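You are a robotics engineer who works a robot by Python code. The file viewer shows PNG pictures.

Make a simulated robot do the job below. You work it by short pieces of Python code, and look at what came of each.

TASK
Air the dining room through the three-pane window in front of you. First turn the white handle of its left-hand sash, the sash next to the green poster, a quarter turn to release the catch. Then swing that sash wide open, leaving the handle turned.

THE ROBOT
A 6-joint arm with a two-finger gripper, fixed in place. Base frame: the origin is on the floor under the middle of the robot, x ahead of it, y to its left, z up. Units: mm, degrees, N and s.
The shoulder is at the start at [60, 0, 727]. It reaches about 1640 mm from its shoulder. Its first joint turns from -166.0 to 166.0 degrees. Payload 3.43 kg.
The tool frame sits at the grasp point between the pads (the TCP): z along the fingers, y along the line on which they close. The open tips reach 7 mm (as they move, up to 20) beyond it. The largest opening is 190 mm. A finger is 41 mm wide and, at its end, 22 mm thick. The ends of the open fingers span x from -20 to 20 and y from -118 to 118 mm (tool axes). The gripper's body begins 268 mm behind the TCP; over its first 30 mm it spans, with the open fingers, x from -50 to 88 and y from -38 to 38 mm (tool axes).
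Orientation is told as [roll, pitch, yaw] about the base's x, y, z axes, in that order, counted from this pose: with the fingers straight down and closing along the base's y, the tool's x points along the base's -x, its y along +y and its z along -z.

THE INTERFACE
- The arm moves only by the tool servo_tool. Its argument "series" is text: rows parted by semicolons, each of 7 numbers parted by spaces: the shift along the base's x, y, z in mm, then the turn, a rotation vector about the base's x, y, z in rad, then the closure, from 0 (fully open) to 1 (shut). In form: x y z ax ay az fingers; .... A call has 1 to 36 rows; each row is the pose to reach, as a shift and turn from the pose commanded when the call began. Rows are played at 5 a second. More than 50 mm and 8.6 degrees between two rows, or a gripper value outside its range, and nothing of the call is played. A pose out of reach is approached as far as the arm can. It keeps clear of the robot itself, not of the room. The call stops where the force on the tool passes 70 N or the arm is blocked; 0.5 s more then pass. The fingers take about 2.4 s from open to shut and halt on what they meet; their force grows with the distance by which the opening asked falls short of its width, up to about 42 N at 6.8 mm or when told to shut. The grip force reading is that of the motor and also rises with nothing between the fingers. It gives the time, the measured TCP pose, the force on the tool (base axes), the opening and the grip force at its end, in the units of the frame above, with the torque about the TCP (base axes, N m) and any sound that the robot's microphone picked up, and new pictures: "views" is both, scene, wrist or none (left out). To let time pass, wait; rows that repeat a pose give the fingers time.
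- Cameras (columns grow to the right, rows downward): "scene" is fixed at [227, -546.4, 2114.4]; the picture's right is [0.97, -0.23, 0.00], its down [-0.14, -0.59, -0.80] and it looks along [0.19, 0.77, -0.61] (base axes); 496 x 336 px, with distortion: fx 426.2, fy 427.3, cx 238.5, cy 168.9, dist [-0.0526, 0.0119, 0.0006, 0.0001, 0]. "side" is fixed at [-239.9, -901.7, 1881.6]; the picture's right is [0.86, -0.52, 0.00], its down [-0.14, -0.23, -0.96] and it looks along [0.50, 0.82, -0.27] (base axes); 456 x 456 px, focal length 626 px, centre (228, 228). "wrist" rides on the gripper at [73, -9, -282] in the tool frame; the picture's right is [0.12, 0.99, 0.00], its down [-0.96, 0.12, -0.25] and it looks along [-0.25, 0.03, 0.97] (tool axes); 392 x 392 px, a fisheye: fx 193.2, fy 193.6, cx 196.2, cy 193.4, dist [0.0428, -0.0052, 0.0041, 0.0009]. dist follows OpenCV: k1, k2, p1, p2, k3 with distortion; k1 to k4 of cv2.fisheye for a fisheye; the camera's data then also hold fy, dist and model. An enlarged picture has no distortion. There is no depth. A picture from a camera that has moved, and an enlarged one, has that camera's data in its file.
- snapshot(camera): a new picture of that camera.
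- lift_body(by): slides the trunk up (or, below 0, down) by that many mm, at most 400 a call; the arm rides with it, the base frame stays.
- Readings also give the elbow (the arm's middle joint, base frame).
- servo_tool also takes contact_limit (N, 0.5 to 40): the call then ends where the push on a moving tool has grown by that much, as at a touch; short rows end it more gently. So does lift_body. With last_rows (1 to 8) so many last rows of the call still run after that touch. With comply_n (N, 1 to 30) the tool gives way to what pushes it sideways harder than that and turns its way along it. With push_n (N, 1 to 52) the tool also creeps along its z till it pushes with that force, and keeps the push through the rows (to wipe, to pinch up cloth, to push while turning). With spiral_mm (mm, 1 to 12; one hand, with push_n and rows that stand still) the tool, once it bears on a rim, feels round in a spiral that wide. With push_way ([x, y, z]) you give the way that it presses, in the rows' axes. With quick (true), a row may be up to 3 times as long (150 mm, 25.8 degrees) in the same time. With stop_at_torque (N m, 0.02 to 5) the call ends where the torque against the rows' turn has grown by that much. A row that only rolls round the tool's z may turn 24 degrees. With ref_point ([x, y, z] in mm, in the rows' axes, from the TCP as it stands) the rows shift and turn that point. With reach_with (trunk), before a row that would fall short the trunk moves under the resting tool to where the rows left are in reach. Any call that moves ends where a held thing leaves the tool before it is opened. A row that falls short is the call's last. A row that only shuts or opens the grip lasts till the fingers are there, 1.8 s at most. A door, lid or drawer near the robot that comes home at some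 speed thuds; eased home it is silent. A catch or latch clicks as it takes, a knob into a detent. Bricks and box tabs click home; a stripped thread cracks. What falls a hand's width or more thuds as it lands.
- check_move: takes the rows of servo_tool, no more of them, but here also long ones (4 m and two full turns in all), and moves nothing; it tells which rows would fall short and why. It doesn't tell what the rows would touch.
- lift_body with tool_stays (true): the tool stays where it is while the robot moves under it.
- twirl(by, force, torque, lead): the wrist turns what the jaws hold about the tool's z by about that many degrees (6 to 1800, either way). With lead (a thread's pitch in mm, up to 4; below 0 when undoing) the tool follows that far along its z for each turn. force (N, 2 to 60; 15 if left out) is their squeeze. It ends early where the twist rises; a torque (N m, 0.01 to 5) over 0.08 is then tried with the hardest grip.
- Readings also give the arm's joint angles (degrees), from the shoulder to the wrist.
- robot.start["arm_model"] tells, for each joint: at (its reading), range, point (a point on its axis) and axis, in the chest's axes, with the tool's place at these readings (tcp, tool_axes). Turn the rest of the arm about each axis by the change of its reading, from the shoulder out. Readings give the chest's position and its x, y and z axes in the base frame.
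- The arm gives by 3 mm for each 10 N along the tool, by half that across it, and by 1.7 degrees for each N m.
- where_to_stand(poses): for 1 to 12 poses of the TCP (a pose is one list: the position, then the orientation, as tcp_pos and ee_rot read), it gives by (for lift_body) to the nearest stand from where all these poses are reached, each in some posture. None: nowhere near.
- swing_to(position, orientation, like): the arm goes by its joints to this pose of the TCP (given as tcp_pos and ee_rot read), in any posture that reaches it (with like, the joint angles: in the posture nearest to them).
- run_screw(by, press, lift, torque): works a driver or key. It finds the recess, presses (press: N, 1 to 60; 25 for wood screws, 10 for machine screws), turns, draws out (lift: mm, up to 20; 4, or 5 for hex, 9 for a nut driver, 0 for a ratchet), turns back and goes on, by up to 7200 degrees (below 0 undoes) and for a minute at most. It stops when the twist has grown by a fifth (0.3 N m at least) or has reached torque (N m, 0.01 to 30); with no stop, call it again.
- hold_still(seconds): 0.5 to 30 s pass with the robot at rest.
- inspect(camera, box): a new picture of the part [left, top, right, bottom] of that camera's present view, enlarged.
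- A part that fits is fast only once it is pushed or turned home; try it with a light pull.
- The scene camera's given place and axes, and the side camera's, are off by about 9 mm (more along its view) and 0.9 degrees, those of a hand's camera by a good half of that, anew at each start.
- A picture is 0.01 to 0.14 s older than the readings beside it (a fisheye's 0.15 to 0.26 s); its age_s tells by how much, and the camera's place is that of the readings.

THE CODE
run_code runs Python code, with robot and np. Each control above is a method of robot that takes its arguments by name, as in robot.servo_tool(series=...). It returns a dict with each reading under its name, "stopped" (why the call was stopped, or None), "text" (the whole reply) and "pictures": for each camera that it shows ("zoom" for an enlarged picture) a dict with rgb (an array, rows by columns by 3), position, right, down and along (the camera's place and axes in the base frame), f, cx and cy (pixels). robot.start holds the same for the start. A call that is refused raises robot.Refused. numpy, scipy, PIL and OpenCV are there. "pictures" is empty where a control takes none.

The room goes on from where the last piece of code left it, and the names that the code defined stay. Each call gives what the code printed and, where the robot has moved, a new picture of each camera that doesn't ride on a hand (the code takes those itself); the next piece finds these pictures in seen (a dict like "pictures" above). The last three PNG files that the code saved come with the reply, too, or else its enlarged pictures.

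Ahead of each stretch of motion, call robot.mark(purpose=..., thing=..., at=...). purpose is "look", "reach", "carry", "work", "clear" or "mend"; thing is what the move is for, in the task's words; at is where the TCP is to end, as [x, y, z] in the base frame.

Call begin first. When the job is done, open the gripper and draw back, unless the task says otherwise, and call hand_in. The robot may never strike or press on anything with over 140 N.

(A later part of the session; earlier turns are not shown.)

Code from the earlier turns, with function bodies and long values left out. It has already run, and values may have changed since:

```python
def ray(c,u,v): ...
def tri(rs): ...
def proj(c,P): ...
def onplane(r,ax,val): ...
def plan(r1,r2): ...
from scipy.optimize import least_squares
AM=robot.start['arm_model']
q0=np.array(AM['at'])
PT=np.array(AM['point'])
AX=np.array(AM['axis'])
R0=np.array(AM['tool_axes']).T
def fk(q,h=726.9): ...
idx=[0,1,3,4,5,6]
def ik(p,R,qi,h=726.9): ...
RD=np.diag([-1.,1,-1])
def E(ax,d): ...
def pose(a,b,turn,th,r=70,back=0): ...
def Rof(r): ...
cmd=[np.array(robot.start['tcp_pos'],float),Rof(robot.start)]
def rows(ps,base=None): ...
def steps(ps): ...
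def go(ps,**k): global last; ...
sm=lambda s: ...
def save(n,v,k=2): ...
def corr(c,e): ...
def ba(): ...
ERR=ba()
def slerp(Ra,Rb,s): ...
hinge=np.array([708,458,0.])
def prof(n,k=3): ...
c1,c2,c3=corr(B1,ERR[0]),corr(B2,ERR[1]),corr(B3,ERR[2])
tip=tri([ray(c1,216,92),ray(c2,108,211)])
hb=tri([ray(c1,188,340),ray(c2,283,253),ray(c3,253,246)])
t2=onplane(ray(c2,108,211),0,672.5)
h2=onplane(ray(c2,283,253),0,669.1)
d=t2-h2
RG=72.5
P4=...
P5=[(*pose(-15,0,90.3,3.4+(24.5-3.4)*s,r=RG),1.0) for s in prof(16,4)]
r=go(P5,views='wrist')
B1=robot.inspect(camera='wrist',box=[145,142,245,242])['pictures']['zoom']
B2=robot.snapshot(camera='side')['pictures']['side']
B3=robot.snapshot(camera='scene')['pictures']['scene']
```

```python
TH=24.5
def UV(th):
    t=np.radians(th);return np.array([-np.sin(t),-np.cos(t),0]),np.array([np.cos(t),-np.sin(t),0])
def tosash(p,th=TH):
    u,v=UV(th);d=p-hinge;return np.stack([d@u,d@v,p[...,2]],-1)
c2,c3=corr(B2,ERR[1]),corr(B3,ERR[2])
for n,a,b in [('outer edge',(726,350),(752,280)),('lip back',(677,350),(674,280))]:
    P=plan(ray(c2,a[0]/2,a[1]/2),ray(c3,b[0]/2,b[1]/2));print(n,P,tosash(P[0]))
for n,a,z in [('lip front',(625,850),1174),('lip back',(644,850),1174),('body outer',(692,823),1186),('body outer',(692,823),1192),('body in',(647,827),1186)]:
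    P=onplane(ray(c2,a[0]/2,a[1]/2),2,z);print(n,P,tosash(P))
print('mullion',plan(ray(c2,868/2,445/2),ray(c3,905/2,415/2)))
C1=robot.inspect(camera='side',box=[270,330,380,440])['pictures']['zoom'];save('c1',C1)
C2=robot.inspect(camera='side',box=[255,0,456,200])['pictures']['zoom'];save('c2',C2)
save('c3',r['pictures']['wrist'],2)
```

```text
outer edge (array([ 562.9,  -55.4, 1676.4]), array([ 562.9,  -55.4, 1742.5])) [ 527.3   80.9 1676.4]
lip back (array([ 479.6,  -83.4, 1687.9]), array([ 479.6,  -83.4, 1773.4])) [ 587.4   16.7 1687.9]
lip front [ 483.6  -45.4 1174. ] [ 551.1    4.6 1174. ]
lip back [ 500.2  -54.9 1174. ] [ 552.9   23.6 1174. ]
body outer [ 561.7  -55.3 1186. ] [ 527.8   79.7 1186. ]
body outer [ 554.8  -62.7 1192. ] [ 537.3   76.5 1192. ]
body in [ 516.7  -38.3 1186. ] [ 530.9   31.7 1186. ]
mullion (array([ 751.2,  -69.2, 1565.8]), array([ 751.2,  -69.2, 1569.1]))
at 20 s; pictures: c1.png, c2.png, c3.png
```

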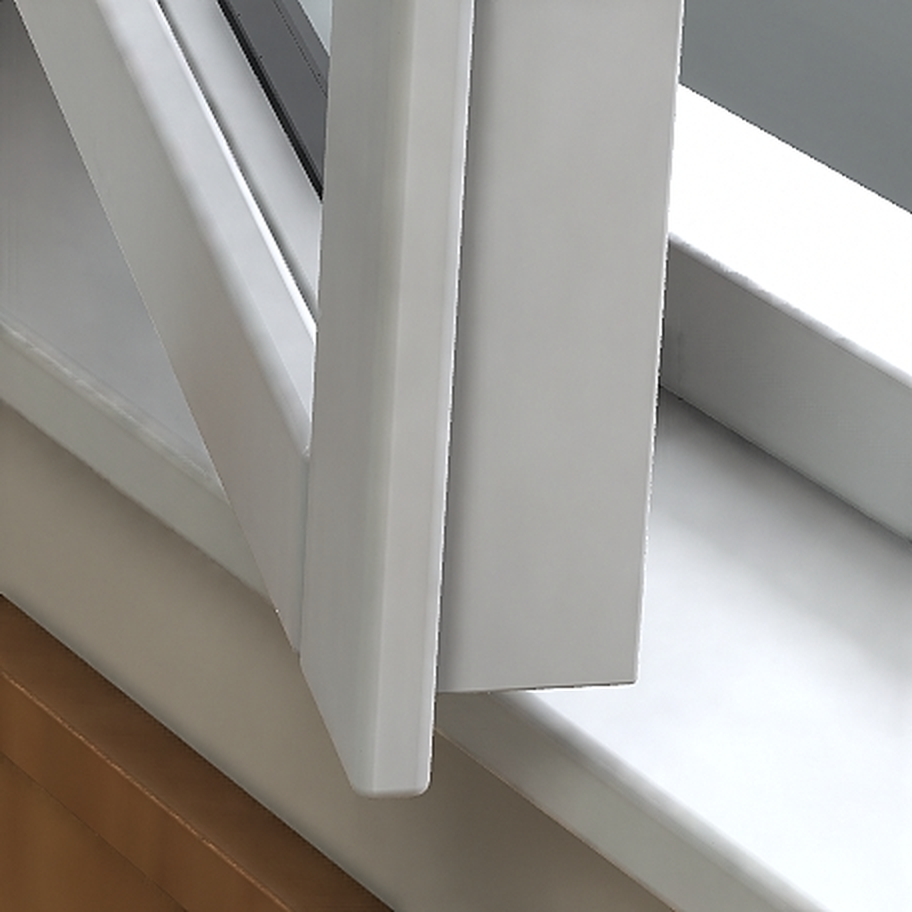

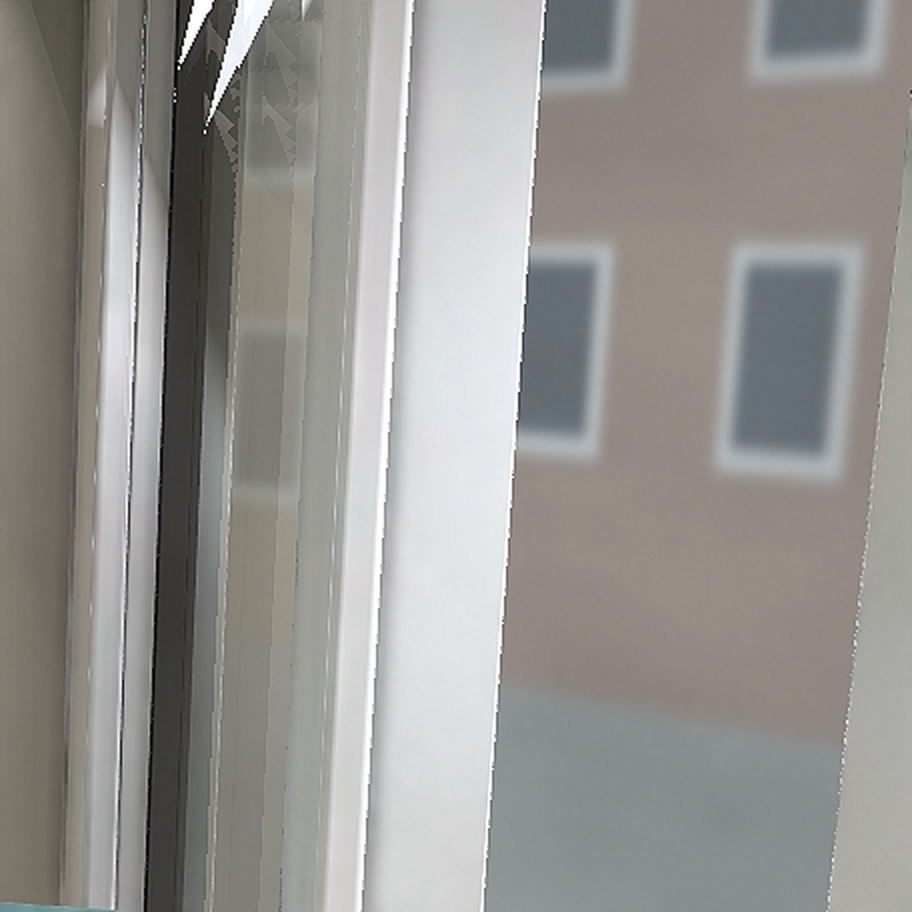

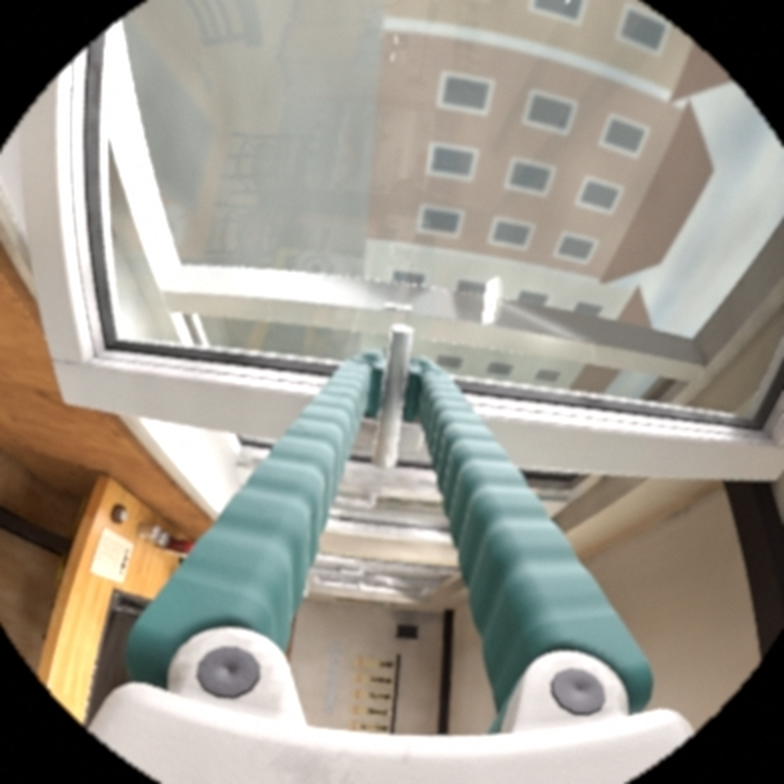

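```python
def fkv(Q):
    n=len(Q);R=np.tile(np.eye(3),(n,1,1));t=np.zeros((n,3));pts=[]
    for i in range(7):
        pts.append(R@PT[i]+t)
        if i==2: continue
        a=AX[i]/np.linalg.norm(AX[i]);K=np.array([[0,-a[2],a[1]],[a[2],0,-a[0]],[-a[1],a[0],0]])
        an=np.radians(Q[:,i]-q0[i])[:,None,None]
        Ri=np.eye(3)+np.sin(an)*K+(1-np.cos(an))*(K@K)
        t=t+np.einsum('nij,nj->ni',R,PT[i]-Ri@PT[i]);R=R@Ri
    c=np.array([0,0,726.9])
    return R@np.array(AM['tcp'])+t+c,R@R0,np.stack(pts,1)+c
def Rtool(psi,pit,roll=0): return E('z',psi)@E('y',-pit)@E('x',90+roll)@E('y',-90)@RD
TIP=np.array([[sx*10.5,sy*14,10] for sx in(-1,1) for sy in(-1,1)],float)
def pushpose(th,gap=0,uc=510):
    s=(th-24.5)/(87-24.5)
    R=Rtool(68+(96-68)*s,38)
    u,v=UV(th);P=TIP@R.T;d=P@v;w=np.exp(-(d-d.min())/3);c=(P*w[:,None]).sum(0)/w.sum()
    p=hinge+u*(uc-c@u)+v*(79+10+gap-d.min());p[2]=1680
    return p,R
def sdbox(P,lo,hi):
    d=np.maximum(np.array(lo)-P,P-np.array(hi));return np.linalg.norm(np.maximum(d,0),axis=-1)+np.minimum(d.max(-1),0)
def spheres(Q,width):
    p,R,J=fkv(Q);L=[];rad=[]
    for z in (9,-20,-60,-110,-160,-210,-255):
        f=(-z)/268
        y=(width/2+14)*(1-f)+48*f
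        for sx in(-10,10):
            for sy in(-1,1): L.append(p+R[:,:,0]*sx+R[:,:,1]*(sy*y)[:,None]+R[:,:,2]*z);rad.append(13)
    for o,rr in [((0,0,-300),58),((80,-9,-290),35),((-55,0,-310),35),((0,0,-360),48),((0,0,-415),68)]: L.append(p+R@np.array(o,float));rad.append(rr)
    a=J[:,5];d=(J[:,4]-a);d/=np.linalg.norm(d,axis=1)[:,None]
    for l,rr in [(80,50),(150,50),(220,52),(290,55),(350,62),(420,66)]: L.append(a+d*l);rad.append(rr)
    L.append(J[:,3]);rad.append(90)
    return np.stack(L,1),np.array(rad),p,R,J
def clear(Q,width,th=TH):
    P,rad,p,R,J=spheres(Q,width);s=tosash(P,th)
    ds=np.minimum(sdbox(s,[0,4,1170],[556,24,1965]),sdbox(s,[0,4,1170],[533,79,1965]))-rad
    dl=np.minimum(sdbox(s,[400,-48,1557],[536,-28,1579]),sdbox(s,[510,-48,1556],[536,4,1580]))-rad
    dh=sdbox(P,[-110,135,1200],[50,300,1530])-rad
    dw=715-P[...,0]-rad
    return ds,dl,dh,dw,p,R,J
qs=ik(*cmd,np.array(r['joint angles']))[0]
qe=ik(*pushpose(24.5,gap=18),np.array([35,-5,0,95,-60,-100,100.]))[0];print(qs,qe)
q=qe
for th in np.linspace(24.5,87,9):
    p,R=pushpose(th);q,e=ik(p,R,q);c=clear(q[None],np.zeros(1),th)
    print(round(th),p,q,round(e,1),[round(x.min()) for x in c[:4]],c[6][0,3],c[6][0,5])
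from scipy.interpolate import BSpline
NB=36;nc=11;kn=np.r_[[0]*3,np.linspace(0,1,nc-2),[1]*3]
ts=np.linspace(0,1,NB+1);Bm=BSpline.design_matrix(ts,kn,3).toarray()
wid=60*(1-sm(np.clip((ts-0.3)/0.4,0,1)))
def path(x):
    C=np.zeros((nc,7));C[:2]=qs;C[-2:]=qe;C[2:-2][:,idx]=x.reshape(-1,6);return Bm@C
def cost(x):
    Q=path(x);ds,dl,dh,dw,p,R,J=clear(Q,wid)
    m=np.minimum(np.minimum(8+ts*150,16+(1-ts)*120),40)[:,None]
    ml=np.minimum(16+np.maximum(ts-.12,0)*200,40)[:,None]
    pad=lambda A:np.r_[A[:1],A,A[-1:]]
    return np.concatenate([np.diff(pad(Q),2,axis=0).ravel()*3,np.diff(Q,axis=0).ravel()*.3,np.diff(pad(p),2,axis=0).ravel()*1.2,np.diff(p,axis=0).ravel()*.25,np.diff(R,axis=0).ravel()*25,
      np.maximum(m-ds,0).ravel(),np.maximum(ml-dl,0).ravel()*2,np.maximum(15-dh,0).ravel(),np.maximum(40-dw,0).ravel(),np.maximum(-111-Q[:,5],0)*3,np.maximum(Q[:,5]+30,0),np.maximum(Q[:,3]-138,0),np.maximum(-340-J[:,3,0],0)*.3])
g=np.linspace(0,1,nc-2)[1:-1,None]
x0=(qs+(qe-qs)*g+4*g*(1-g)*np.array([0,-22,0,25,0,55,0]))[:,idx].ravel()
sol=least_squares(cost,x0,max_nfev=150);Q=path(sol.x)
ds,dl,dh,dw,p,R,J=clear(Q,wid)
for i in range(NB+1): print(i,p[i],Q[i],[round(x[i].min()) for x in (ds,dl,dh,dw)],J[i,3].round(),J[i,5].round())
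P6=[(p[i],R[i],1-wid[i]/190) for i in range(1,NB+1)]
print(steps(P6),robot.check_move(series=rows(P6))['text'])
print(robot.check_move(series=rows(P6[1::2]+[(*pushpose(t),1) for t in np.linspace(24.5,87,14)]))['text'])
```

```text
[ -71.2  -15.9    0.    94.5   85.8 -110.3  -11.9] [  37.2   -0.6    0.   102.4  -48.9 -109.5  172. ]
24 [ 584.2  -55.4 1680. ] [  37.4   -1.9    0.   103.8  -48.9 -110.   172. ] 62.6 [0, 84, 63, 91] [  79.1  -14.8 1435.8] [ 485.  -325.5 1376.6]
32 [ 517.1  -36.7 1680. ] [  38.3   -5.     0.   108.   -48.4 -114.9  172. ] 79.1 [2, 93, 37, 152] [  49.     8.5 1436.1] [ 449.3 -307.4 1366.7]
40 [ 454.   -7. 1680.] [  36.5   -9.9    0.   113.1  -46.6 -115.   172. ] 94.9 [0, 97, 1, 203] [   0.1   44.2 1432.3] [ 409.6 -259.1 1361. ]
48 [ 396.3   32.3 1680. ] [  32.7  -14.4    0.   117.5  -44.7 -115.   172. ] 106.2 [-10, 96, -25, 237] [ -49.    69.7 1424.3] [ 380.2 -205.3 1353.7]
56 [ 344.6   79.6 1680. ] [  27.2  -18.2    0.   120.8  -43.5 -115.   172. ] 109.0 [-23, 90, -35, 265] [ -96.    79.9 1414.2] [ 358.1 -153.  1348. ]
64 [ 299.8  133.8 1680. ] [  20.6  -21.3    0.   122.9  -43.4 -114.3  172. ] 103.1 [-29, 82, -23, 291] [-139.2   74.6 1403.6] [ 339.7 -105.1 1347.1]
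71 [ 261.7  193.6 1680. ] [  10.1  -26.4    0.   124.9  -42.8 -105.9  172. ] 88.2 [-38, 76, 39, 333] [-207.3   47.4 1382.2] [ 298.6  -42.6 1353.1]
79 [ 229.5  257.8 1680. ] [ -1.2 -30.3   0.  124.8 -44.1 -95.7 172. ] 63.9 [-34, 81, 76, 373] [-255.7   -7.  1362. ] [ 258.7    4.2 1368.8]
87 [ 203.2  325.4 1680. ] [-12.5 -31.8   0.  122.7 -47.2 -86.  172. ] 34.0 [-19, 98, 61, 397] [-264.4  -72.4 1353.5] [ 236.4   39.1 1393. ]
0 [ 491.2   61.7 1568.4] [ -71.2  -15.9    0.    94.5   85.8 -110.3  -11.9] [13, 20, 1, 197] [  12. -141. 1420.] [ 171.  326. 1569.]
1 [ 488.4   58.4 1568.1] [ -71.2  -16.4    0.    96.5   84.2 -110.4  -11.6] [12, 19, 1, 199] [  11. -146. 1419.] [ 170.  324. 1554.]
2 [ 480.8   50.4 1567.4] [ -71.2  -17.6    0.   101.6   80.2 -110.8  -10.6] [13, 19, 1, 205] [   6. -159. 1416.] [ 168.  319. 1517.]
3 [ 468.7   41.5 1565.5] [ -71.   -19.2    0.   108.5   74.6 -111.2   -9. ] [15, 18, 5, 213] [  -1. -178. 1411.] [ 166.  306. 1465.]
4 [ 453.5   33.4 1561.4] [ -70.2  -21.1    0.   116.    68.5 -111.6   -6.7] [21, 15, 12, 225] [ -11. -198. 1404.] [ 163.  287. 1408.]
5 [ 437.7   24.7 1555.1] [ -68.8  -22.9    0.   122.8   63.  -111.8   -3.7] [27, 20, 9, 237] [ -24. -216. 1397.] [ 162.  262. 1356.]
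6 [ 423.5   13.9 1548. ] [ -66.5  -24.5    0.   128.3   58.3 -111.8   -0. ] [32, 26, 13, 249] [ -40. -230. 1391.] [ 163.  237. 1315.]
7 [ 411.3    1.2 1541.7] [ -63.5  -25.8    0.   132.6   54.4 -111.5    4.4] [36, 30, 22, 258] [ -58. -238. 1385.] [ 167.  214. 1282.]
8 [ 401.2  -12.5 1537.1] [ -59.7  -26.7    0.   135.8   51.1 -111.2    9.6] [37, 36, 32, 266] [ -79. -238. 1380.] [ 173.  193. 1258.]
9 [ 393.8  -26.2 1535. ] [ -55.3  -27.2    0.   137.9   48.2 -110.9   15.6] [38, 42, 40, 272] [-100. -231. 1378.] [ 183.  177. 1241.]
10 [ 389.3  -39.2 1535.7] [ -50.2  -27.1    0.   139.3   45.7 -110.5   22.3] [40, 48, 47, 274] [-119. -215. 1379.] [ 196.  163. 1229.]
11 [ 387.8  -51.9 1538.9] [ -44.5  -26.5    0.   139.9   43.2 -110.2   29.8] [42, 53, 54, 274] [-135. -191. 1382.] [ 214.  151. 1222.]
12 [ 388.6  -64.7 1543.9] [ -38.4  -25.6    0.   140.1   40.7 -109.9   37.7] [45, 58, 63, 272] [-146. -163. 1386.] [ 235.  139. 1216.]
13 [ 391.2  -77.6 1549.7] [ -31.9  -24.5    0.   140.1   38.  -109.6   46. ] [48, 63, 71, 269] [-153. -133. 1391.] [ 257.  123. 1212.]
14 [ 394.9  -90.3 1555.4] [ -25.2  -23.4    0.   140.1   35.  -109.2   54.5] [50, 68, 74, 266] [-155. -101. 1395.] [ 279.  103. 1207.]
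15 [ 399.5 -102.6 1560.4] [ -18.5  -22.3    0.   140.2   31.5 -108.8   63.2] [51, 73, 81, 263] [-153.  -71. 1400.] [ 298.   79. 1202.]
16 [ 405.5 -114.1 1564.4] [ -11.8  -21.1    0.   140.3   27.6 -108.6   71.9] [50, 78, 80, 259] [-146.  -43. 1404.] [ 315.   53. 1196.]
17 [ 412.9 -124.6 1567.8] [  -5.4  -19.9    0.   140.3   23.6 -108.5   80.7] [48, 83, 66, 255] [-135.  -19. 1409.] [ 329.   25. 1190.]
18 [ 421.9 -133.6 1570.7] [   0.5  -18.5    0.   140.1   19.4 -108.6   89.4] [44, 86, 44, 249] [-120.    1. 1413.] [ 342.   -3. 1185.]
19 [ 432.4 -140.8 1573.7] [   5.8  -17.1    0.   139.7   15.1 -109.    98. ] [40, 88, 29, 242] [-102.   16. 1417.] [ 353.  -30. 1182.]
20 [ 444.4 -146.2 1576.8] [  10.6  -15.6    0.   138.9   10.8 -109.6  106.4] [37, 90, 19, 234] [ -82.   26. 1421.] [ 365.  -57. 1179.]
21 [ 457.8 -149.9 1580.4] [  14.8  -14.     0.   137.9    6.4 -110.3  114.3] [39, 91, 13, 223] [ -61.   32. 1425.] [ 376.  -83. 1179.]
22 [ 472.4 -152.  1584.6] [  18.6  -12.5    0.   136.5    1.9 -110.9  121.8] [41, 91, 11, 210] [ -41.   34. 1428.] [ 387. -110. 1181.]
23 [ 488.2 -152.5 1589.6] [  22.   -11.     0.   134.8   -2.8 -111.2  128.6] [38, 92, 12, 195] [ -22.   33. 1431.] [ 397. -136. 1185.]
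24 [ 504.8 -151.4 1595.2] [  25.    -9.7    0.   132.8   -7.6 -111.2  134.7] [40, 94, 15, 179] [  -5.   30. 1433.] [ 407. -162. 1192.]
25 [ 521.7 -148.7 1601.4] [  27.7   -8.4    0.   130.5  -12.4 -111.   140.3] [46, 96, 19, 162] [  10.   26. 1434.] [ 417. -187. 1202.]
26 [ 538.2 -144.4 1607.9] [  30.1   -7.2    0.   127.9  -17.2 -110.7  145.2] [55, 99, 24, 146] [  24.   21. 1435.] [ 426. -212. 1214.]
27 [ 554.  -138.3 1614.5] [  32.1   -6.1    0.   125.1  -21.9 -110.4  149.7] [48, 102, 30, 130] [  36.   15. 1436.] [ 436. -235. 1229.]
28 [ 568.4 -130.7 1621.1] [  33.7   -5.     0.   122.   -26.4 -110.1  153.7] [42, 106, 37, 115] [  48.    8. 1436.] [ 446. -257. 1245.]
29 [ 581.2 -121.5 1627.6] [  35.    -4.     0.   118.8  -30.7 -109.8  157.4] [38, 109, 44, 103] [  59.    1. 1436.] [ 456. -277. 1264.]
30 [ 591.9 -110.8 1633.7] [  36.    -3.1    0.   115.6  -34.8 -109.6  160.7] [35, 111, 52, 92] [  68.   -6. 1436.] [ 465. -295. 1284.]
31 [ 600.2  -98.7 1639.4] [  36.7   -2.3    0.   112.4  -38.5 -109.5  163.7] [33, 111, 59, 84] [  75.  -12. 1436.] [ 474. -309. 1304.]
32 [ 605.9  -85.3 1644.8] [  37.1   -1.7    0.   109.4  -41.8 -109.4  166.3] [29, 110, 65, 79] [  82.  -16. 1436.] [ 483. -319. 1325.]
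33 [ 609.1  -71.6 1649.6] [  37.2   -1.2    0.   106.6  -44.7 -109.4  168.6] [26, 107, 69, 76] [  86.  -20. 1435.] [ 489. -327. 1345.]
34 [ 610.4  -59.5 1653.5] [  37.3   -0.9    0.   104.4  -47.  -109.5  170.4] [22, 104, 72, 75] [  89.  -22. 1435.] [ 495. -331. 1362.]
35 [ 610.7  -50.8 1656.1] [  37.2   -0.7    0.   102.9  -48.4 -109.5  171.6] [18, 102, 74, 75] [  91.  -24. 1435.] [ 498. -333. 1373.]
36 [ 610.6  -47.5 1657.1] [  37.2   -0.6    0.   102.4  -48.9 -109.5  172. ] [17, 101, 74, 75] [  92.  -24. 1435.] [ 499. -333. 1377.]
(np.float64(19.208296913038666), np.float64(7.705423568051623)) every row is in reach
would fall short: row 19, 20, 21, 22, 23, 24, 25, 26, 27, 28, 29, 30, 31, 32 (row 19: joint 6 at its end (1 is at the shoulder); short by 34.0 mm and 11.0 degrees; another posture of the arm reaches the last pose; with reach_with the robot looks for a place from which the rows are in reach)
at 20 s; pictures: scene, side
```

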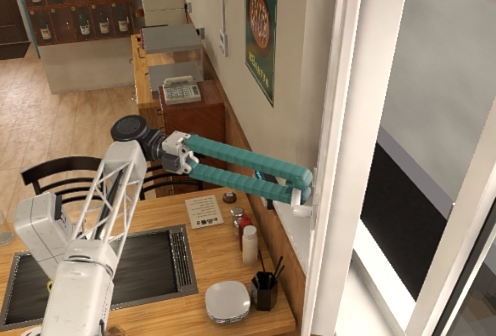

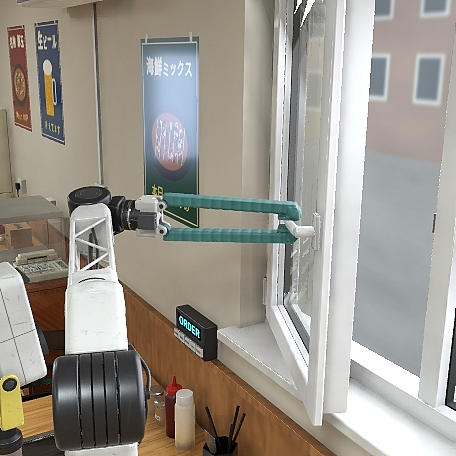

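```python
PS=dict(psi=(66,70,96),pit=36,z=1740)
def pushpose(th,gap=0,uc=510):
    s=(th-24.5)/(87-24.5);a,b,c_=PS['psi']
    R=Rtool(a*(1-s)**2+2*b*s*(1-s)+c_*s*s,PS['pit'],-90)
    u,v=UV(th);P=TIP@R.T;d=P@v;w=np.exp(-(d-d.min())/3);c=(P*w[:,None]).sum(0)/w.sum()
    p=hinge+u*(uc-c@u)+v*(79+10+gap-d.min());p[2]=PS['z']
    return p,R
for cfg in [dict(psi=(70,80,96),pit=36,z=1700),dict(psi=(72,85,96),pit=45,z=1760),dict(psi=(72,70,96),pit=45,z=1760),dict(psi=(74,95,100),pit=45,z=1780),dict(psi=(74,95,100),pit=52,z=1800)]:
    PS=cfg;print(cfg);q=np.array([35,-5,0,95,-60,-100,100.])
    for th in np.linspace(24.5,87,9):
        p,R=pushpose(th);q,e=ik(p,R,q);c=clear(q[None],np.zeros(1),th)
        print(round(th),p,q,round(e,1),[round(x.min()) for x in c[:4]],c[6][0,3].round(),c[6][0,5].round())
```

```text
{'psi': (70, 80, 96), 'pit': 36, 'z': 1700}
24 [ 587.9  -56.5 1700. ] [  42.    -0.5    0.    93.4  -52.7 -109.4  100.9] 0.0 [-4, 101, 78, 98] [  91.  -28. 1435.] [ 473. -372. 1456.]
32 [ 521.3  -35.8 1700. ] [  44.6   -4.4    0.    97.5  -51.8 -113.6  104.2] 0.0 [-2, 110, 40, 164] [  55.    5. 1436.] [ 421. -356. 1456.]
40 [ 458.4   -5.4 1700. ] [  46.1   -9.5    0.   102.1  -50.4 -115.   107.6] 11.7 [-1, 118, -5, 223] [  11.   50. 1433.] [ 368. -320. 1457.]
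48 [ 400.4   34.  1700. ] [  45.9  -14.8    0.   106.5  -48.6 -115.   110.6] 24.0 [-4, 124, -52, 277] [ -34.   97. 1423.] [ 324. -272. 1455.]
56 [ 348.6   81.4 1700. ] [  43.9  -19.5    0.   110.1  -47.2 -115.   112.8] 27.1 [-8, 128, -87, 329] [ -78.  132. 1410.] [ 292. -223. 1452.]
64 [ 303.6  135.8 1700. ] [  40.2  -23.3    0.   112.3  -46.8 -115.   113.8] 19.2 [-9, 131, -80, 370] [-120.  152. 1396.] [ 270. -178. 1452.]
71 [ 265.9  195.8 1700. ] [  35.4  -26.1    0.   113.3  -47.8 -114.9  113.8] 0.0 [-2, 133, -41, 391] [-159.  155. 1383.] [ 256. -140. 1456.]
79 [ 233.   260.2 1700. ] [  22.1  -29.5    0.   114.7  -50.3 -106.4  108.7] 0.0 [-2, 133, -4, 402] [-224.  115. 1366.] [ 245.  -75. 1456.]
87 [ 201.5  327.3 1700. ] [  2.1 -31.4   0.  115.4 -53.3 -93.   99.6] 0.0 [-2, 133, 67, 410] [-268.   12. 1356.] [ 237.   -7. 1456.]
{'psi': (72, 85, 96), 'pit': 45, 'z': 1760}
24 [ 588.6  -56.2 1760. ] [  37.4   -0.8    0.    92.6  -43.6 -104.9  102.7] 0.0 [-3, 121, 73, 97] [  90.  -23. 1435.] [ 498. -335. 1467.]
32 [ 521.8  -36.  1760. ] [  39.6   -4.8    0.    96.7  -42.7 -108.6  106.7] 0.0 [-2, 135, 38, 164] [  51.    7. 1436.] [ 447. -320. 1467.]
40 [ 458.9   -5.5 1760. ] [  40.8   -9.1    0.   100.7  -41.5 -111.3  110.4] 0.0 [-1, 145, 3, 228] [  11.   42. 1433.] [ 400. -293. 1467.]
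48 [ 401.    34.2 1760. ] [  40.7  -13.6    0.   104.4  -40.4 -112.7  113.5] 0.0 [-1, 154, -33, 281] [ -31.   78. 1426.] [ 357. -256. 1467.]
56 [ 349.2   81.7 1760. ] [  38.9  -18.3    0.   107.7  -39.7 -112.4  115.4] 0.0 [-1, 162, -66, 323] [ -78.  111. 1414.] [ 321. -210. 1467.]
64 [ 304.2  136.1 1760. ] [  34.2  -22.8    0.   110.4  -39.8 -109.9  115.2] 0.0 [-2, 168, -69, 356] [-131.  129. 1398.] [ 291. -157. 1467.]
71 [ 266.  196. 1760.] [  25.1  -26.9    0.   112.5  -41.2 -104.4  111.7] 0.0 [-2, 171, -11, 379] [-191.  118. 1380.] [ 268.  -98. 1467.]
79 [ 232.4  260.  1760. ] [  9.9 -30.    0.  113.7 -43.7 -94.7 103.7] 0.0 [-2, 174, 44, 398] [-248.   53. 1364.] [ 249.  -33. 1467.]
87 [ 201.6  327.1 1760. ] [-11.6 -31.3   0.  114.2 -45.4 -81.1  91.1] 0.0 [-2, 175, 85, 415] [-260.  -66. 1356.] [ 232.   35. 1467.]
{'psi': (72, 70, 96), 'pit': 45, 'z': 1760}
24 [ 588.6  -56.2 1760. ] [  37.4   -0.8    0.    92.6  -43.6 -104.9  102.7] 0.0 [-3, 121, 73, 97] [  90.  -23. 1435.] [ 498. -335. 1467.]
32 [ 521.2  -35.9 1760. ] [  40.4   -6.1    0.    97.9  -43.1 -106.9  104.9] 0.0 [-2, 131, 27, 164] [  39.   18. 1436.] [ 430. -315. 1467.]
40 [ 457.6   -6.  1760. ] [  42.7  -11.2    0.   102.5  -42.4 -108.6  107.7] 0.0 [-2, 140, -17, 228] [  -7.   62. 1430.] [ 371. -286. 1467.]
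48 [ 399.2   33.1 1760. ] [  43.8  -16.2    0.   106.3  -41.4 -109.6  110.7] 0.0 [-1, 148, -60, 287] [ -50.  105. 1420.] [ 320. -250. 1467.]
56 [ 347.2   80.3 1760. ] [  42.9  -21.     0.   109.4  -40.5 -109.4  113.2] 0.0 [-1, 156, -97, 339] [ -93.  142. 1405.] [ 281. -206. 1467.]
64 [ 302.4  134.7 1760. ] [  38.6  -25.4    0.   111.8  -40.4 -107.3  113.9] 0.0 [-1, 165, -56, 383] [-144.  162. 1387.] [ 254. -155. 1467.]
71 [ 265.3  194.9 1760. ] [  28.6  -29.1    0.   113.4  -41.6 -102.1  110.9] 0.0 [-2, 169, -29, 406] [-205.  144. 1369.] [ 238.  -97. 1467.]
79 [ 233.8  259.6 1760. ] [ 11.  -31.2   0.  114.2 -44.  -92.7 102.7] 0.0 [-2, 173, 41, 414] [-260.   62. 1357.] [ 233.  -34. 1467.]
87 [ 201.6  327.1 1760. ] [-11.6 -31.3   0.  114.2 -45.4 -81.1  91.1] 0.0 [-2, 175, 85, 415] [-260.  -66. 1356.] [ 232.   35. 1467.]
{'psi': (74, 95, 100), 'pit': 45, 'z': 1780}
24 [ 588.9  -56.4 1780. ] [  37.1    0.2    0.    89.3  -42.9 -104.4  105.6] 0.0 [-2, 134, 82, 97] [  99.  -30. 1435.] [ 508. -339. 1487.]
32 [ 522.6  -35.8 1780. ] [  38.5   -3.2    0.    92.9  -41.5 -108.8  110.5] 0.0 [-2, 151, 51, 164] [  66.   -5. 1436.] [ 467. -324. 1487.]
40 [ 460.1   -4.7 1780. ] [  38.9   -7.1    0.    96.7  -40.1 -111.9  114.5] 0.0 [-1, 162, 20, 215] [  28.   25. 1435.] [ 427. -296. 1487.]
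48 [ 402.5   35.3 1780. ] [  38.   -11.4    0.   100.4  -38.9 -113.5  117.5] 0.0 [-1, 170, -12, 257] [ -13.   57. 1430.] [ 390. -258. 1487.]
56 [ 350.8   83.1 1780. ] [  35.4  -15.8    0.   103.8  -38.3 -113.2  118.9] 0.0 [-1, 178, -40, 291] [ -60.   85. 1421.] [ 356. -210. 1487.]
64 [ 305.3  137.5 1780. ] [  30.3  -20.3    0.   106.7  -38.7 -110.7  118.2] 0.0 [-2, 184, -56, 321] [-113.  101. 1407.] [ 326. -155. 1487.]
71 [ 265.5  196.9 1780. ] [  21.6  -24.4    0.   109.   -40.3 -105.4  114.4] 0.0 [-2, 187, -15, 348] [-171.   92. 1391.] [ 299.  -95. 1487.]
79 [ 228.6  260.5 1780. ] [  8.  -27.8   0.  110.6 -43.  -96.3 106.8] 0.0 [-2, 189, 45, 375] [-226.   40. 1375.] [ 272.  -30. 1487.]
87 [ 198.8  326.1 1780. ] [-11.1 -29.5   0.  111.3 -45.4 -83.4  95.1] 0.0 [-2, 189, 88, 397] [-241.  -59. 1366.] [ 250.   37. 1487.]
{'psi': (74, 95, 100), 'pit': 52, 'z': 1800}
24 [ 589.1  -56.2 1800. ] [  33.3   -1.     0.    92.1  -36.8 -101.5  103.2] 0.0 [-3, 127, 70, 97] [  90.  -20. 1435.] [ 519. -302. 1473.]
32 [ 522.6  -35.9 1800. ] [  34.7   -4.6    0.    95.8  -35.8 -105.3  108.4] 0.0 [-2, 144, 39, 162] [  52.    6. 1436.] [ 474. -287. 1473.]
40 [ 460.1   -4.8 1800. ] [  34.9   -8.8    0.    99.7  -34.7 -107.8  112.5] 0.0 [-1, 157, 10, 213] [  10.   35. 1434.] [ 431. -259. 1473.]
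48 [ 402.5   35.4 1800. ] [  33.6  -13.2    0.   103.3  -33.8 -108.6  115.3] 0.0 [-1, 168, -18, 256] [ -36.   63. 1427.] [ 391. -220. 1473.]
56 [ 350.7   83.2 1800. ] [  30.3  -17.7    0.   106.6  -33.5 -107.7  116.2] 0.0 [-2, 176, -40, 292] [ -87.   85. 1416.] [ 355. -172. 1473.]
64 [ 305.3  137.5 1800. ] [  24.   -22.     0.   109.3  -34.2 -104.5  114.4] 0.0 [-2, 182, -35, 324] [-142.   90. 1401.] [ 323. -117. 1473.]
71 [ 265.5  197.  1800. ] [ 13.6 -25.9   0.  111.2 -35.8 -98.5 108.9] 0.0 [-2, 184, 24, 353] [-198.   62. 1385.] [ 294.  -57. 1473.]
79 [ 228.5  260.6 1800. ] [ -2.2 -28.7   0.  112.5 -37.7 -89.   98.8] 0.0 [-2, 183, 79, 381] [-238.  -12. 1371.] [ 266.    8. 1473.]
87 [ 198.8  326.1 1800. ] [-22.2 -29.4   0.  112.8 -38.1 -77.3  84.5] 0.0 [-2, 183, 79, 404] [-223. -116. 1367.] [ 243.   74. 1473.]
at 20 s; pictures: none, as the robot has not moved
```

```python
for cfg in [dict(psi=(78,125,105),pit=60,z=1780),dict(psi=(78,110,100),pit=62,z=1780),dict(psi=(78,140,115),pit=60,z=1800),dict(psi=(78,125,115),pit=65,z=1780),dict(psi=(78,125,115),pit=65,z=1740)]:
    PS=cfg;print(cfg);q=np.array([35,-5,0,95,-60,-100,100.])
    for th in np.linspace(24.5,87,9):
        p,R=pushpose(th);q,e=ik(p,R,q);c=clear(q[None],np.zeros(1),th)
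        print(round(th),p,q,round(e,1),[round(x.min()) for x in c[:4]],round(c[0][0,28:].min()),c[6][0,3].round(),c[6][0,5].round())
```

```text
{'psi': (78, 125, 105), 'pit': 60, 'z': 1780}
24 [ 589.8  -56.3 1780. ] [  28.    -0.9    0.    97.8  -29.7 -104.   100.5] 0.0 [-2, 103, 68, 92] 41 [  93.  -17. 1435.] [ 547. -259. 1421.]
32 [ 524.6  -34.5 1780. ] [  27.7   -3.4    0.   100.4  -28.3 -109.1  109.9] 0.0 [-2, 124, 48, 127] 52 [  65.   -3. 1436.] [ 520. -242. 1421.]
40 [ 463.1   -1.4 1780. ] [  25.8   -6.9    0.   103.8  -26.9 -112.   116.2] 0.0 [-2, 140, 29, 157] 59 [  26.   16. 1435.] [ 490. -207. 1421.]
48 [ 405.8   39.7 1780. ] [  22.2  -10.9    0.   107.3  -26.  -112.9  119.3] 0.0 [-2, 151, 12, 192] 65 [ -21.   33. 1431.] [ 455. -162. 1421.]
56 [ 352.7   87.3 1780. ] [  17.   -15.3    0.   110.7  -26.1 -111.7  119. ] 0.0 [-2, 155, 4, 229] 68 [ -74.   41. 1422.] [ 418. -110. 1421.]
64 [ 302.1  139.5 1780. ] [   9.8  -19.8    0.   113.8  -27.  -108.2  115.1] 0.0 [-2, 154, 14, 272] 67 [-132.   33. 1409.] [ 375.  -55. 1421.]
71 [ 256.   196.3 1780. ] [  -0.5  -24.     0.   116.2  -28.6 -101.9  106.7] 0.0 [-2, 153, 66, 317] 65 [-184.   -2. 1393.] [ 330.    2. 1421.]
79 [ 220.8  258.1 1780. ] [-15.2 -26.8   0.  117.6 -30.  -92.6  92.9] 0.0 [-2, 153, 81, 359] 65 [-207.  -73. 1380.] [ 288.   62. 1421.]
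87 [ 196.9  325.4 1780. ] [-33.3 -27.5   0.  117.9 -28.7 -81.3  73.9] 0.0 [-2, 152, 69, 396] 64 [-178. -156. 1377.] [ 251.  125. 1421.]
{'psi': (78, 110, 100), 'pit': 62, 'z': 1780}
24 [ 589.8  -56.1 1780. ] [  26.8   -1.1    0.    98.8  -27.9 -103.7   99.5] 0.0 [-2, 99, 66, 90] 33 [  90.  -15. 1435.] [ 549. -247. 1414.]
32 [ 523.9  -34.9 1780. ] [  27.1   -4.7    0.   102.5  -27.  -107.3  106.4] 0.0 [-2, 116, 40, 139] 41 [  50.    5. 1436.] [ 508. -229. 1414.]
40 [ 461.8   -2.8 1780. ] [  25.9   -8.9    0.   106.4  -26.2 -109.2  111.1] 0.0 [-2, 129, 18, 180] 48 [   4.   27. 1433.] [ 467. -198. 1414.]
48 [ 404.4   37.8 1780. ] [  23.1  -13.4    0.   110.1  -25.7 -109.3  113.3] 0.0 [-2, 140, -1, 222] 53 [ -48.   46. 1426.] [ 425. -156. 1414.]
56 [ 352.3   85.7 1780. ] [  18.2  -18.     0.   113.4  -25.8 -107.5  112.4] 0.0 [-2, 146, -9, 263] 57 [-105.   54. 1415.] [ 384. -107. 1414.]
64 [ 305.5  139.4 1780. ] [  10.2  -22.4    0.   116.1  -26.6 -103.4  107.8] 0.0 [-2, 147, 18, 302] 58 [-162.   40. 1400.] [ 345.  -52. 1414.]
71 [ 262.8  197.8 1780. ] [ -1.8 -26.1   0.  118.  -27.7 -96.7  98.5] 0.0 [-2, 146, 75, 342] 57 [-209.   -8. 1383.] [ 305.    7. 1414.]
79 [ 225.5  260.8 1780. ] [-18.8 -28.5   0.  119.1 -27.8 -87.3  83.5] 0.0 [-2, 144, 84, 382] 55 [-220.  -96. 1372.] [ 265.   70. 1414.]
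87 [ 198.7  326.6 1780. ] [-38.  -28.3   0.  119.  -25.1 -77.9  64.6] 0.0 [-2, 144, 63, 414] 54 [-172. -181. 1372.] [ 233.  135. 1414.]
{'psi': (78, 140, 115), 'pit': 60, 'z': 1800}
24 [ 589.8  -56.3 1800. ] [  28.    -0.9    0.    95.6  -29.4 -102.   101.7] 0.0 [-2, 109, 68, 92] 41 [  92.  -17. 1435.] [ 547. -259. 1441.]
32 [ 525.4  -33.8 1800. ] [  27.    -2.5    0.    97.3  -27.4 -108.4  113.5] 0.0 [-2, 130, 55, 114] 53 [  75.   -8. 1436.] [ 533. -241. 1441.]
40 [ 464.3    0.3 1800. ] [  24.    -5.4    0.   100.1  -25.3 -112.1  121.5] 0.0 [-2, 141, 37, 134] 62 [  43.    8. 1436.] [ 513. -201. 1441.]
48 [ 406.5   41.8 1800. ] [  19.5   -9.     0.   103.5  -24.  -113.5  125.7] 0.0 [-2, 148, 24, 162] 67 [  -0.   21. 1433.] [ 485. -150. 1441.]
56 [ 349.2   87.3 1800. ] [  13.8  -13.2    0.   107.   -23.8 -113.   126.4] 0.0 [-2, 148, 18, 200] 67 [ -52.   27. 1427.] [ 447.  -95. 1441.]
64 [ 294.   135.7 1800. ] [   6.9  -17.6    0.   110.2  -24.7 -110.4  123.3] 0.0 [-2, 147, 25, 245] 65 [-108.   20. 1416.] [ 402.  -41. 1441.]
71 [ 251.4  192.3 1800. ] [  -3.1  -21.2    0.   112.4  -26.9 -105.1  115. ] 0.0 [-2, 146, 62, 285] 64 [-151.  -12. 1404.] [ 362.   16. 1441.]
79 [ 219.8  255.9 1800. ] [-16.1 -23.5   0.  113.7 -29.3 -97.  101.9] 0.0 [-2, 145, 83, 324] 62 [-169.  -66. 1395.] [ 323.   76. 1441.]
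87 [ 197.4  323.8 1800. ] [-31.1 -24.4   0.  114.2 -29.9 -86.7  84.8] 0.0 [-2, 144, 70, 362] 60 [-153. -129. 1391.] [ 285.  136. 1441.]
{'psi': (78, 125, 115), 'pit': 65, 'z': 1780}
24 [ 589.9  -55.9 1780. ] [  24.7   -1.4    0.   100.3  -25.1 -103.4   97.8] 0.0 [-3, 91, 62, 87] 20 [  87.  -13. 1436.] [ 553. -228. 1404.]
32 [ 524.6  -34.1 1780. ] [  24.4   -4.4    0.   103.3  -24.1 -107.8  107.6] 0.0 [-2, 112, 42, 126] 31 [  53.    3. 1436.] [ 521. -210. 1404.]
40 [ 463.2   -0.9 1780. ] [  22.2   -8.1    0.   106.7  -22.9 -110.3  114.3] 0.0 [-2, 127, 25, 160] 38 [  12.   20. 1434.] [ 487. -175. 1404.]
48 [ 405.9   40.5 1780. ] [  18.2  -12.1    0.   110.1  -22.2 -111.   117.7] 0.0 [-2, 134, 13, 195] 42 [ -36.   32. 1429.] [ 452. -129. 1404.]
56 [ 352.2   88.  1780. ] [  12.1  -16.2    0.   113.3  -22.2 -109.8  117.6] 0.0 [-2, 134, 13, 233] 42 [ -89.   32. 1420.] [ 414.  -76. 1404.]
64 [ 298.8  139.3 1780. ] [   3.7  -20.4    0.   116.   -22.9 -106.7  113.7] 0.0 [-2, 131, 36, 275] 40 [-142.   13. 1407.] [ 372.  -20. 1404.]
71 [ 252.5  194.2 1780. ] [  -7.8  -23.7    0.   117.9  -24.1 -101.6  105.2] 0.0 [-2, 131, 82, 316] 39 [-179.  -33. 1394.] [ 331.   37. 1404.]
79 [ 219.3  256.7 1780. ] [-22.8 -25.    0.  118.6 -25.  -94.8  92. ] 0.0 [-2, 130, 77, 349] 38 [-176.  -99. 1388.] [ 298.  100. 1404.]
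87 [ 197.2  324.1 1780. ] [-38.  -24.2   0.  118.1 -24.3 -88.2  76.5] 0.0 [-2, 129, 64, 376] 36 [-134. -152. 1392.] [ 271.  165. 1404.]
{'psi': (78, 125, 115), 'pit': 65, 'z': 1740}
24 [ 589.9  -55.9 1740. ] [  24.7   -1.1    0.   104.4  -25.6 -107.4   95.9] 0.0 [-3, 80, 65, 87] 20 [  91.  -14. 1435.] [ 553. -228. 1364.]
32 [ 524.6  -34.1 1740. ] [  24.4   -4.1    0.   107.5  -24.7 -111.9  105.7] 0.0 [-2, 102, 44, 126] 31 [  57.    1. 1436.] [ 521. -210. 1364.]
40 [ 463.2   -0.9 1740. ] [  22.2   -7.7    0.   110.9  -23.7 -114.4  112.4] 0.0 [-2, 115, 27, 160] 38 [  16.   18. 1435.] [ 487. -175. 1364.]
48 [ 405.9   40.5 1740. ] [  18.2  -11.9    0.   114.4  -22.9 -115.   115.9] 0.7 [-2, 124, 14, 196] 42 [ -34.   31. 1429.] [ 451. -128. 1364.]
56 [ 352.2   88.  1740. ] [  12.1  -16.     0.   117.6  -22.9 -114.   115.7] 0.0 [-2, 130, 14, 233] 42 [ -86.   31. 1420.] [ 414.  -76. 1364.]
64 [ 298.8  139.3 1740. ] [   3.7  -20.3    0.   120.4  -23.5 -110.9  111.8] 0.0 [-2, 134, 36, 275] 40 [-140.   13. 1407.] [ 372.  -20. 1364.]
71 [ 252.5  194.2 1740. ] [  -7.8  -23.7    0.   122.3  -24.6 -105.7  103.3] 0.0 [-2, 135, 82, 316] 39 [-178.  -33. 1394.] [ 331.   37. 1364.]
79 [ 219.3  256.7 1740. ] [-22.8 -25.    0.  123.  -25.3 -98.9  90. ] 0.0 [-2, 132, 76, 349] 38 [-176.  -99. 1388.] [ 298.  100. 1364.]
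87 [ 197.2  324.1 1740. ] [-38.  -24.1   0.  122.6 -24.3 -92.3  74.7] 0.0 [-2, 130, 63, 376] 36 [-133. -151. 1392.] [ 271.  165. 1364.]
at 20 s; pictures: none, as the robot has not moved
```

```python
PS=dict(psi=(78,140,115),pit=60,z=1800)
qe=ik(*pushpose(24.5,gap=18),np.array([28,-1,0,95,-30,-100,100.]))[0]
wid=66*(1-sm(np.clip((ts-0.3)/0.4,0,1)))
def cost(x):
    Q=path(x);ds,dl,dh,dw,p,R,J=clear(Q,wid)
    m=np.minimum(np.minimum(10+ts*150,16+(1-ts)*120),40)[:,None]
    ml=np.minimum(20+np.maximum(ts-.15,0)*200,40)[:,None]
    pad=lambda A:np.r_[A[:1],A,A[-1:]]
    return np.concatenate([np.diff(pad(Q),2,axis=0).ravel()*8,np.diff(Q,axis=0).ravel()*.4,np.diff(pad(p),2,axis=0).ravel()*1.5,np.diff(p,axis=0).ravel()*.2,np.diff(J[:,5],axis=0).ravel()*.2,np.diff(R,axis=0).ravel()*25,
      np.maximum(m-ds,0).ravel(),np.maximum(ml-dl,0).ravel()*2,np.maximum(np.minimum(ts*80,20)[:,None]-dh,0).ravel(),np.maximum(40-dw,0).ravel(),np.maximum(-112-Q[:,5],0)*3,np.maximum(Q[:,5]+30,0),np.maximum(Q[:,3]-138,0),np.maximum(-320-J[:,3,0],0)*.3])
x0=(qs+(qe-qs)*g+4*g*(1-g)*np.array([0,-20,0,20,0,30,0]))[:,idx].ravel()
sol=least_squares(cost,x0,max_nfev=300);Q=path(sol.x)
ds,dl,dh,dw,p,R,J=clear(Q,wid)
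for i in range(NB+1): print(i,p[i],tosash(p[i])[:2].round(),Q[i],[round(x[i].min()) for x in (ds,dl,dh,dw)],J[i,3].round(),J[i,5].round())
P6=[(p[i],R[i],1-wid[i]/190) for i in range(1,NB+1)]
print(steps(P6),robot.check_move(series=rows(P6))['text'])
print(robot.check_move(series=rows(P6[1::2]+[(*pushpose(t),1) for t in np.linspace(24.5,87,16)]))['text'])
```

```text
0 [ 491.2   61.7 1568.4] [451. -33.] [ -71.2  -15.9    0.    94.5   85.8 -110.3  -11.9] [13, 23, 1, 197] [  12. -141. 1420.] [ 171.  326. 1569.]
1 [ 489.1   60.8 1580.7] [452. -35.] [ -71.6  -16.1    0.    94.3   84.3 -110.1  -12. ] [13, 10, 0, 198] [  12. -143. 1420.] [ 168.  323. 1572.]
2 [ 482.7   57.2 1612.3] [458. -39.] [ -72.4  -16.7    0.    93.9   80.3 -109.4  -12.2] [14, -13, -1, 201] [  12. -150. 1418.] [ 160.  316. 1579.]
3 [ 471.6   49.6 1654.9] [470. -46.] [ -73.2  -17.4    0.    93.4   74.8 -108.5  -12.5] [17, 14, 1, 208] [  12. -160. 1416.] [ 152.  305. 1587.]
4 [ 456.3   38.1 1700.1] [486. -55.] [ -73.5  -18.2    0.    93.2   68.7 -107.3  -12.8] [22, 58, 7, 219] [  10. -169. 1414.] [ 147.  293. 1593.]
5 [ 439.2   24.  1740.4] [506. -65.] [ -72.7  -19.     0.    93.3   62.9 -106.   -13. ] [27, 97, 10, 233] [   5. -177. 1411.] [ 147.  281. 1596.]
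6 [ 422.6    8.9 1772.9] [527. -73.] [ -70.8  -19.7    0.    93.9   57.7 -104.5  -13.1] [32, 123, 11, 246] [  -4. -183. 1409.] [ 154.  270. 1594.]
7 [ 407.    -6.3 1799. ] [547. -81.] [ -67.7  -20.4    0.    94.9   53.1 -102.9  -12.9] [37, 143, 15, 260] [ -16. -187. 1407.] [ 166.  259. 1590.]
8 [ 392.3  -21.5 1819.9] [567. -88.] [ -63.8  -21.     0.    96.1   49.1 -101.1  -12.6] [42, 154, 21, 273] [ -32. -188. 1405.] [ 181.  245. 1583.]
9 [ 378.1  -37.3 1837.2] [588. -95.] [-58.9 -21.7   0.   97.4  45.4 -99.2 -12. ] [53, 157, 29, 287] [ -52. -186. 1402.] [ 198.  229. 1575.]
10 [ 363.8  -53.9 1851.7] [ 609. -101.] [-53.4 -22.5   0.   98.7  42.1 -97.1 -11.1] [71, 156, 39, 301] [ -75. -182. 1399.] [ 215.  209. 1567.]
11 [ 349.6  -70.5 1863.6] [ 630. -107.] [-47.3 -23.3   0.  100.1  39.1 -94.9  -9.9] [93, 147, 50, 317] [-100. -173. 1396.] [ 231.  185. 1559.]
12 [ 335.9  -86.7 1873. ] [ 650. -113.] [-40.7 -24.    0.  101.3  36.3 -92.7  -8.4] [114, 128, 60, 332] [-125. -160. 1393.] [ 246.  160. 1552.]
13 [ 323.5 -102.  1880. ] [ 669. -118.] [-33.8 -24.7   0.  102.5  33.9 -90.6  -6.5] [131, 110, 71, 328] [-149. -140. 1390.] [ 259.  133. 1544.]
14 [ 313.  -116.8 1884.7] [ 687. -121.] [-26.7 -25.1   0.  103.6  31.7 -88.7  -4.3] [123, 91, 77, 321] [-170. -116. 1388.] [ 270.  105. 1537.]
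15 [ 304.8 -130.9 1887.7] [ 703. -123.] [-19.5 -25.4   0.  104.5  29.6 -87.   -1.7] [105, 73, 80, 314] [-186.  -87. 1387.] [ 281.   78. 1530.]
16 [ 299.6 -144.2 1889.7] [ 717. -122.] [-12.4 -25.3   0.  105.2  27.7 -85.8   1.3] [86, 57, 82, 307] [-193.  -56. 1387.] [ 292.   51. 1523.]
17 [ 298.  -156.3 1891.3] [ 729. -118.] [ -5.6 -24.7   0.  105.6  25.6 -85.1   4.8] [68, 48, 83, 298] [-192.  -25. 1390.] [ 304.   24. 1518.]
18 [ 301.2 -166.8 1892.9] [ 737. -111.] [  0.6 -23.7   0.  105.7  23.4 -85.1   8.7] [52, 45, 60, 285] [-181.    2. 1394.] [ 320.   -3. 1512.]
19 [ 309.9 -175.5 1894.7] [ 742. -100.] [  6.1 -22.1   0.  105.4  20.9 -85.8  13.2] [38, 47, 32, 269] [-160.   23. 1401.] [ 340.  -30. 1507.]
20 [ 324.1 -182.6 1896.1] [742. -84.] [ 10.9 -20.    0.  104.8  18.2 -87.1  18.2] [32, 39, 11, 248] [-134.   37. 1408.] [ 363.  -59. 1502.]
21 [ 342.9 -188.1 1896.4] [739. -64.] [ 15.  -17.6   0.  103.9  15.1 -88.9  23.6] [33, 44, 1, 226] [-103.   44. 1416.] [ 388.  -88. 1496.]
22 [ 365.3 -191.7 1895.3] [733. -42.] [ 18.4 -15.1   0.  102.9  11.9 -90.8  29.5] [28, 60, 1, 202] [ -72.   44. 1423.] [ 412. -117. 1490.]
23 [ 390.4 -192.4 1892.6] [724. -19.] [ 21.1 -12.7   0.  101.8   8.4 -92.7  35.8] [37, 77, 6, 179] [ -42.   39. 1428.] [ 436. -145. 1483.]
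24 [ 417.1 -190.  1888.3] [710.   4.] [ 23.1 -10.4   0.  100.7   4.8 -94.4  42.4] [51, 92, 14, 156] [ -14.   31. 1432.] [ 458. -170. 1476.]
25 [ 444.6 -184.7 1882.4] [694.  27.] [ 24.6  -8.2   0.   99.7   1.1 -96.   49.2] [67, 101, 23, 136] [  11.   22. 1434.] [ 478. -191. 1469.]
26 [ 472.2 -177.1 1875. ] [676.  49.] [ 25.7  -6.3   0.   98.6  -2.7 -97.3  56. ] [72, 111, 32, 118] [  33.   13. 1436.] [ 496. -210. 1462.]
27 [ 498.8 -167.8 1866.4] [656.  69.] [ 26.6  -4.6   0.   97.7  -6.4 -98.3  62.7] [75, 119, 41, 103] [  52.    4. 1436.] [ 512. -226. 1456.]
28 [ 523.8 -157.6 1856.9] [637.  88.] [ 27.3  -3.1   0.   96.9 -10.1 -99.   69.2] [72, 125, 50, 91] [  68.   -4. 1436.] [ 525. -240. 1450.]
29 [ 546.4 -146.6 1847. ] [617. 104.] [ 27.8  -2.    0.   96.2 -13.7 -99.5  75.4] [58, 132, 59, 82] [  81.  -11. 1436.] [ 536. -251. 1445.]
30 [ 566.  -134.4 1837.1] [598. 116.] [ 28.2  -1.    0.   95.6 -17.2 -99.9  81.2] [44, 137, 67, 77] [  91.  -17. 1435.] [ 544. -260. 1442.]
31 [ 581.9 -121.  1827.5] [579. 125.] [  28.4   -0.3    0.    95.1  -20.3 -100.2   86.5] [34, 137, 73, 74] [  98.  -21. 1435.] [ 551. -266. 1440.]
32 [ 593.4 -106.1 1818.7] [561. 130.] [  28.5    0.1    0.    94.7  -23.2 -100.6   91.4] [27, 135, 77, 74] [ 103.  -24. 1435.] [ 556. -269. 1439.]
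33 [ 600.6  -90.8 1811.1] [544. 130.] [  28.3    0.4    0.    94.4  -25.7 -101.    95.5] [24, 131, 80, 75] [ 106.  -25. 1434.] [ 559. -269. 1439.]
34 [ 604.4  -77.2 1805.2] [530. 128.] [  28.2    0.5    0.    94.2  -27.7 -101.4   98.8] [20, 127, 81, 77] [ 108.  -26. 1434.] [ 561. -269. 1439.]
35 [ 605.9  -67.4 1801.3] [520. 125.] [  28.     0.6    0.    94.   -29.  -101.8  100.9] [17, 124, 81, 75] [ 108.  -26. 1434.] [ 563. -267. 1440.]
36 [ 606.2  -63.7 1800. ] [517. 124.] [  27.9    0.6    0.    94.   -29.4 -101.9  101.6] [16, 122, 81, 75] [ 108.  -26. 1434.] [ 563. -267. 1441.]
(np.float64(49.17188395947348), np.float64(7.476431782169863)) every row is in reach
every row is in reach
at 20 s; pictures: scene, side
```

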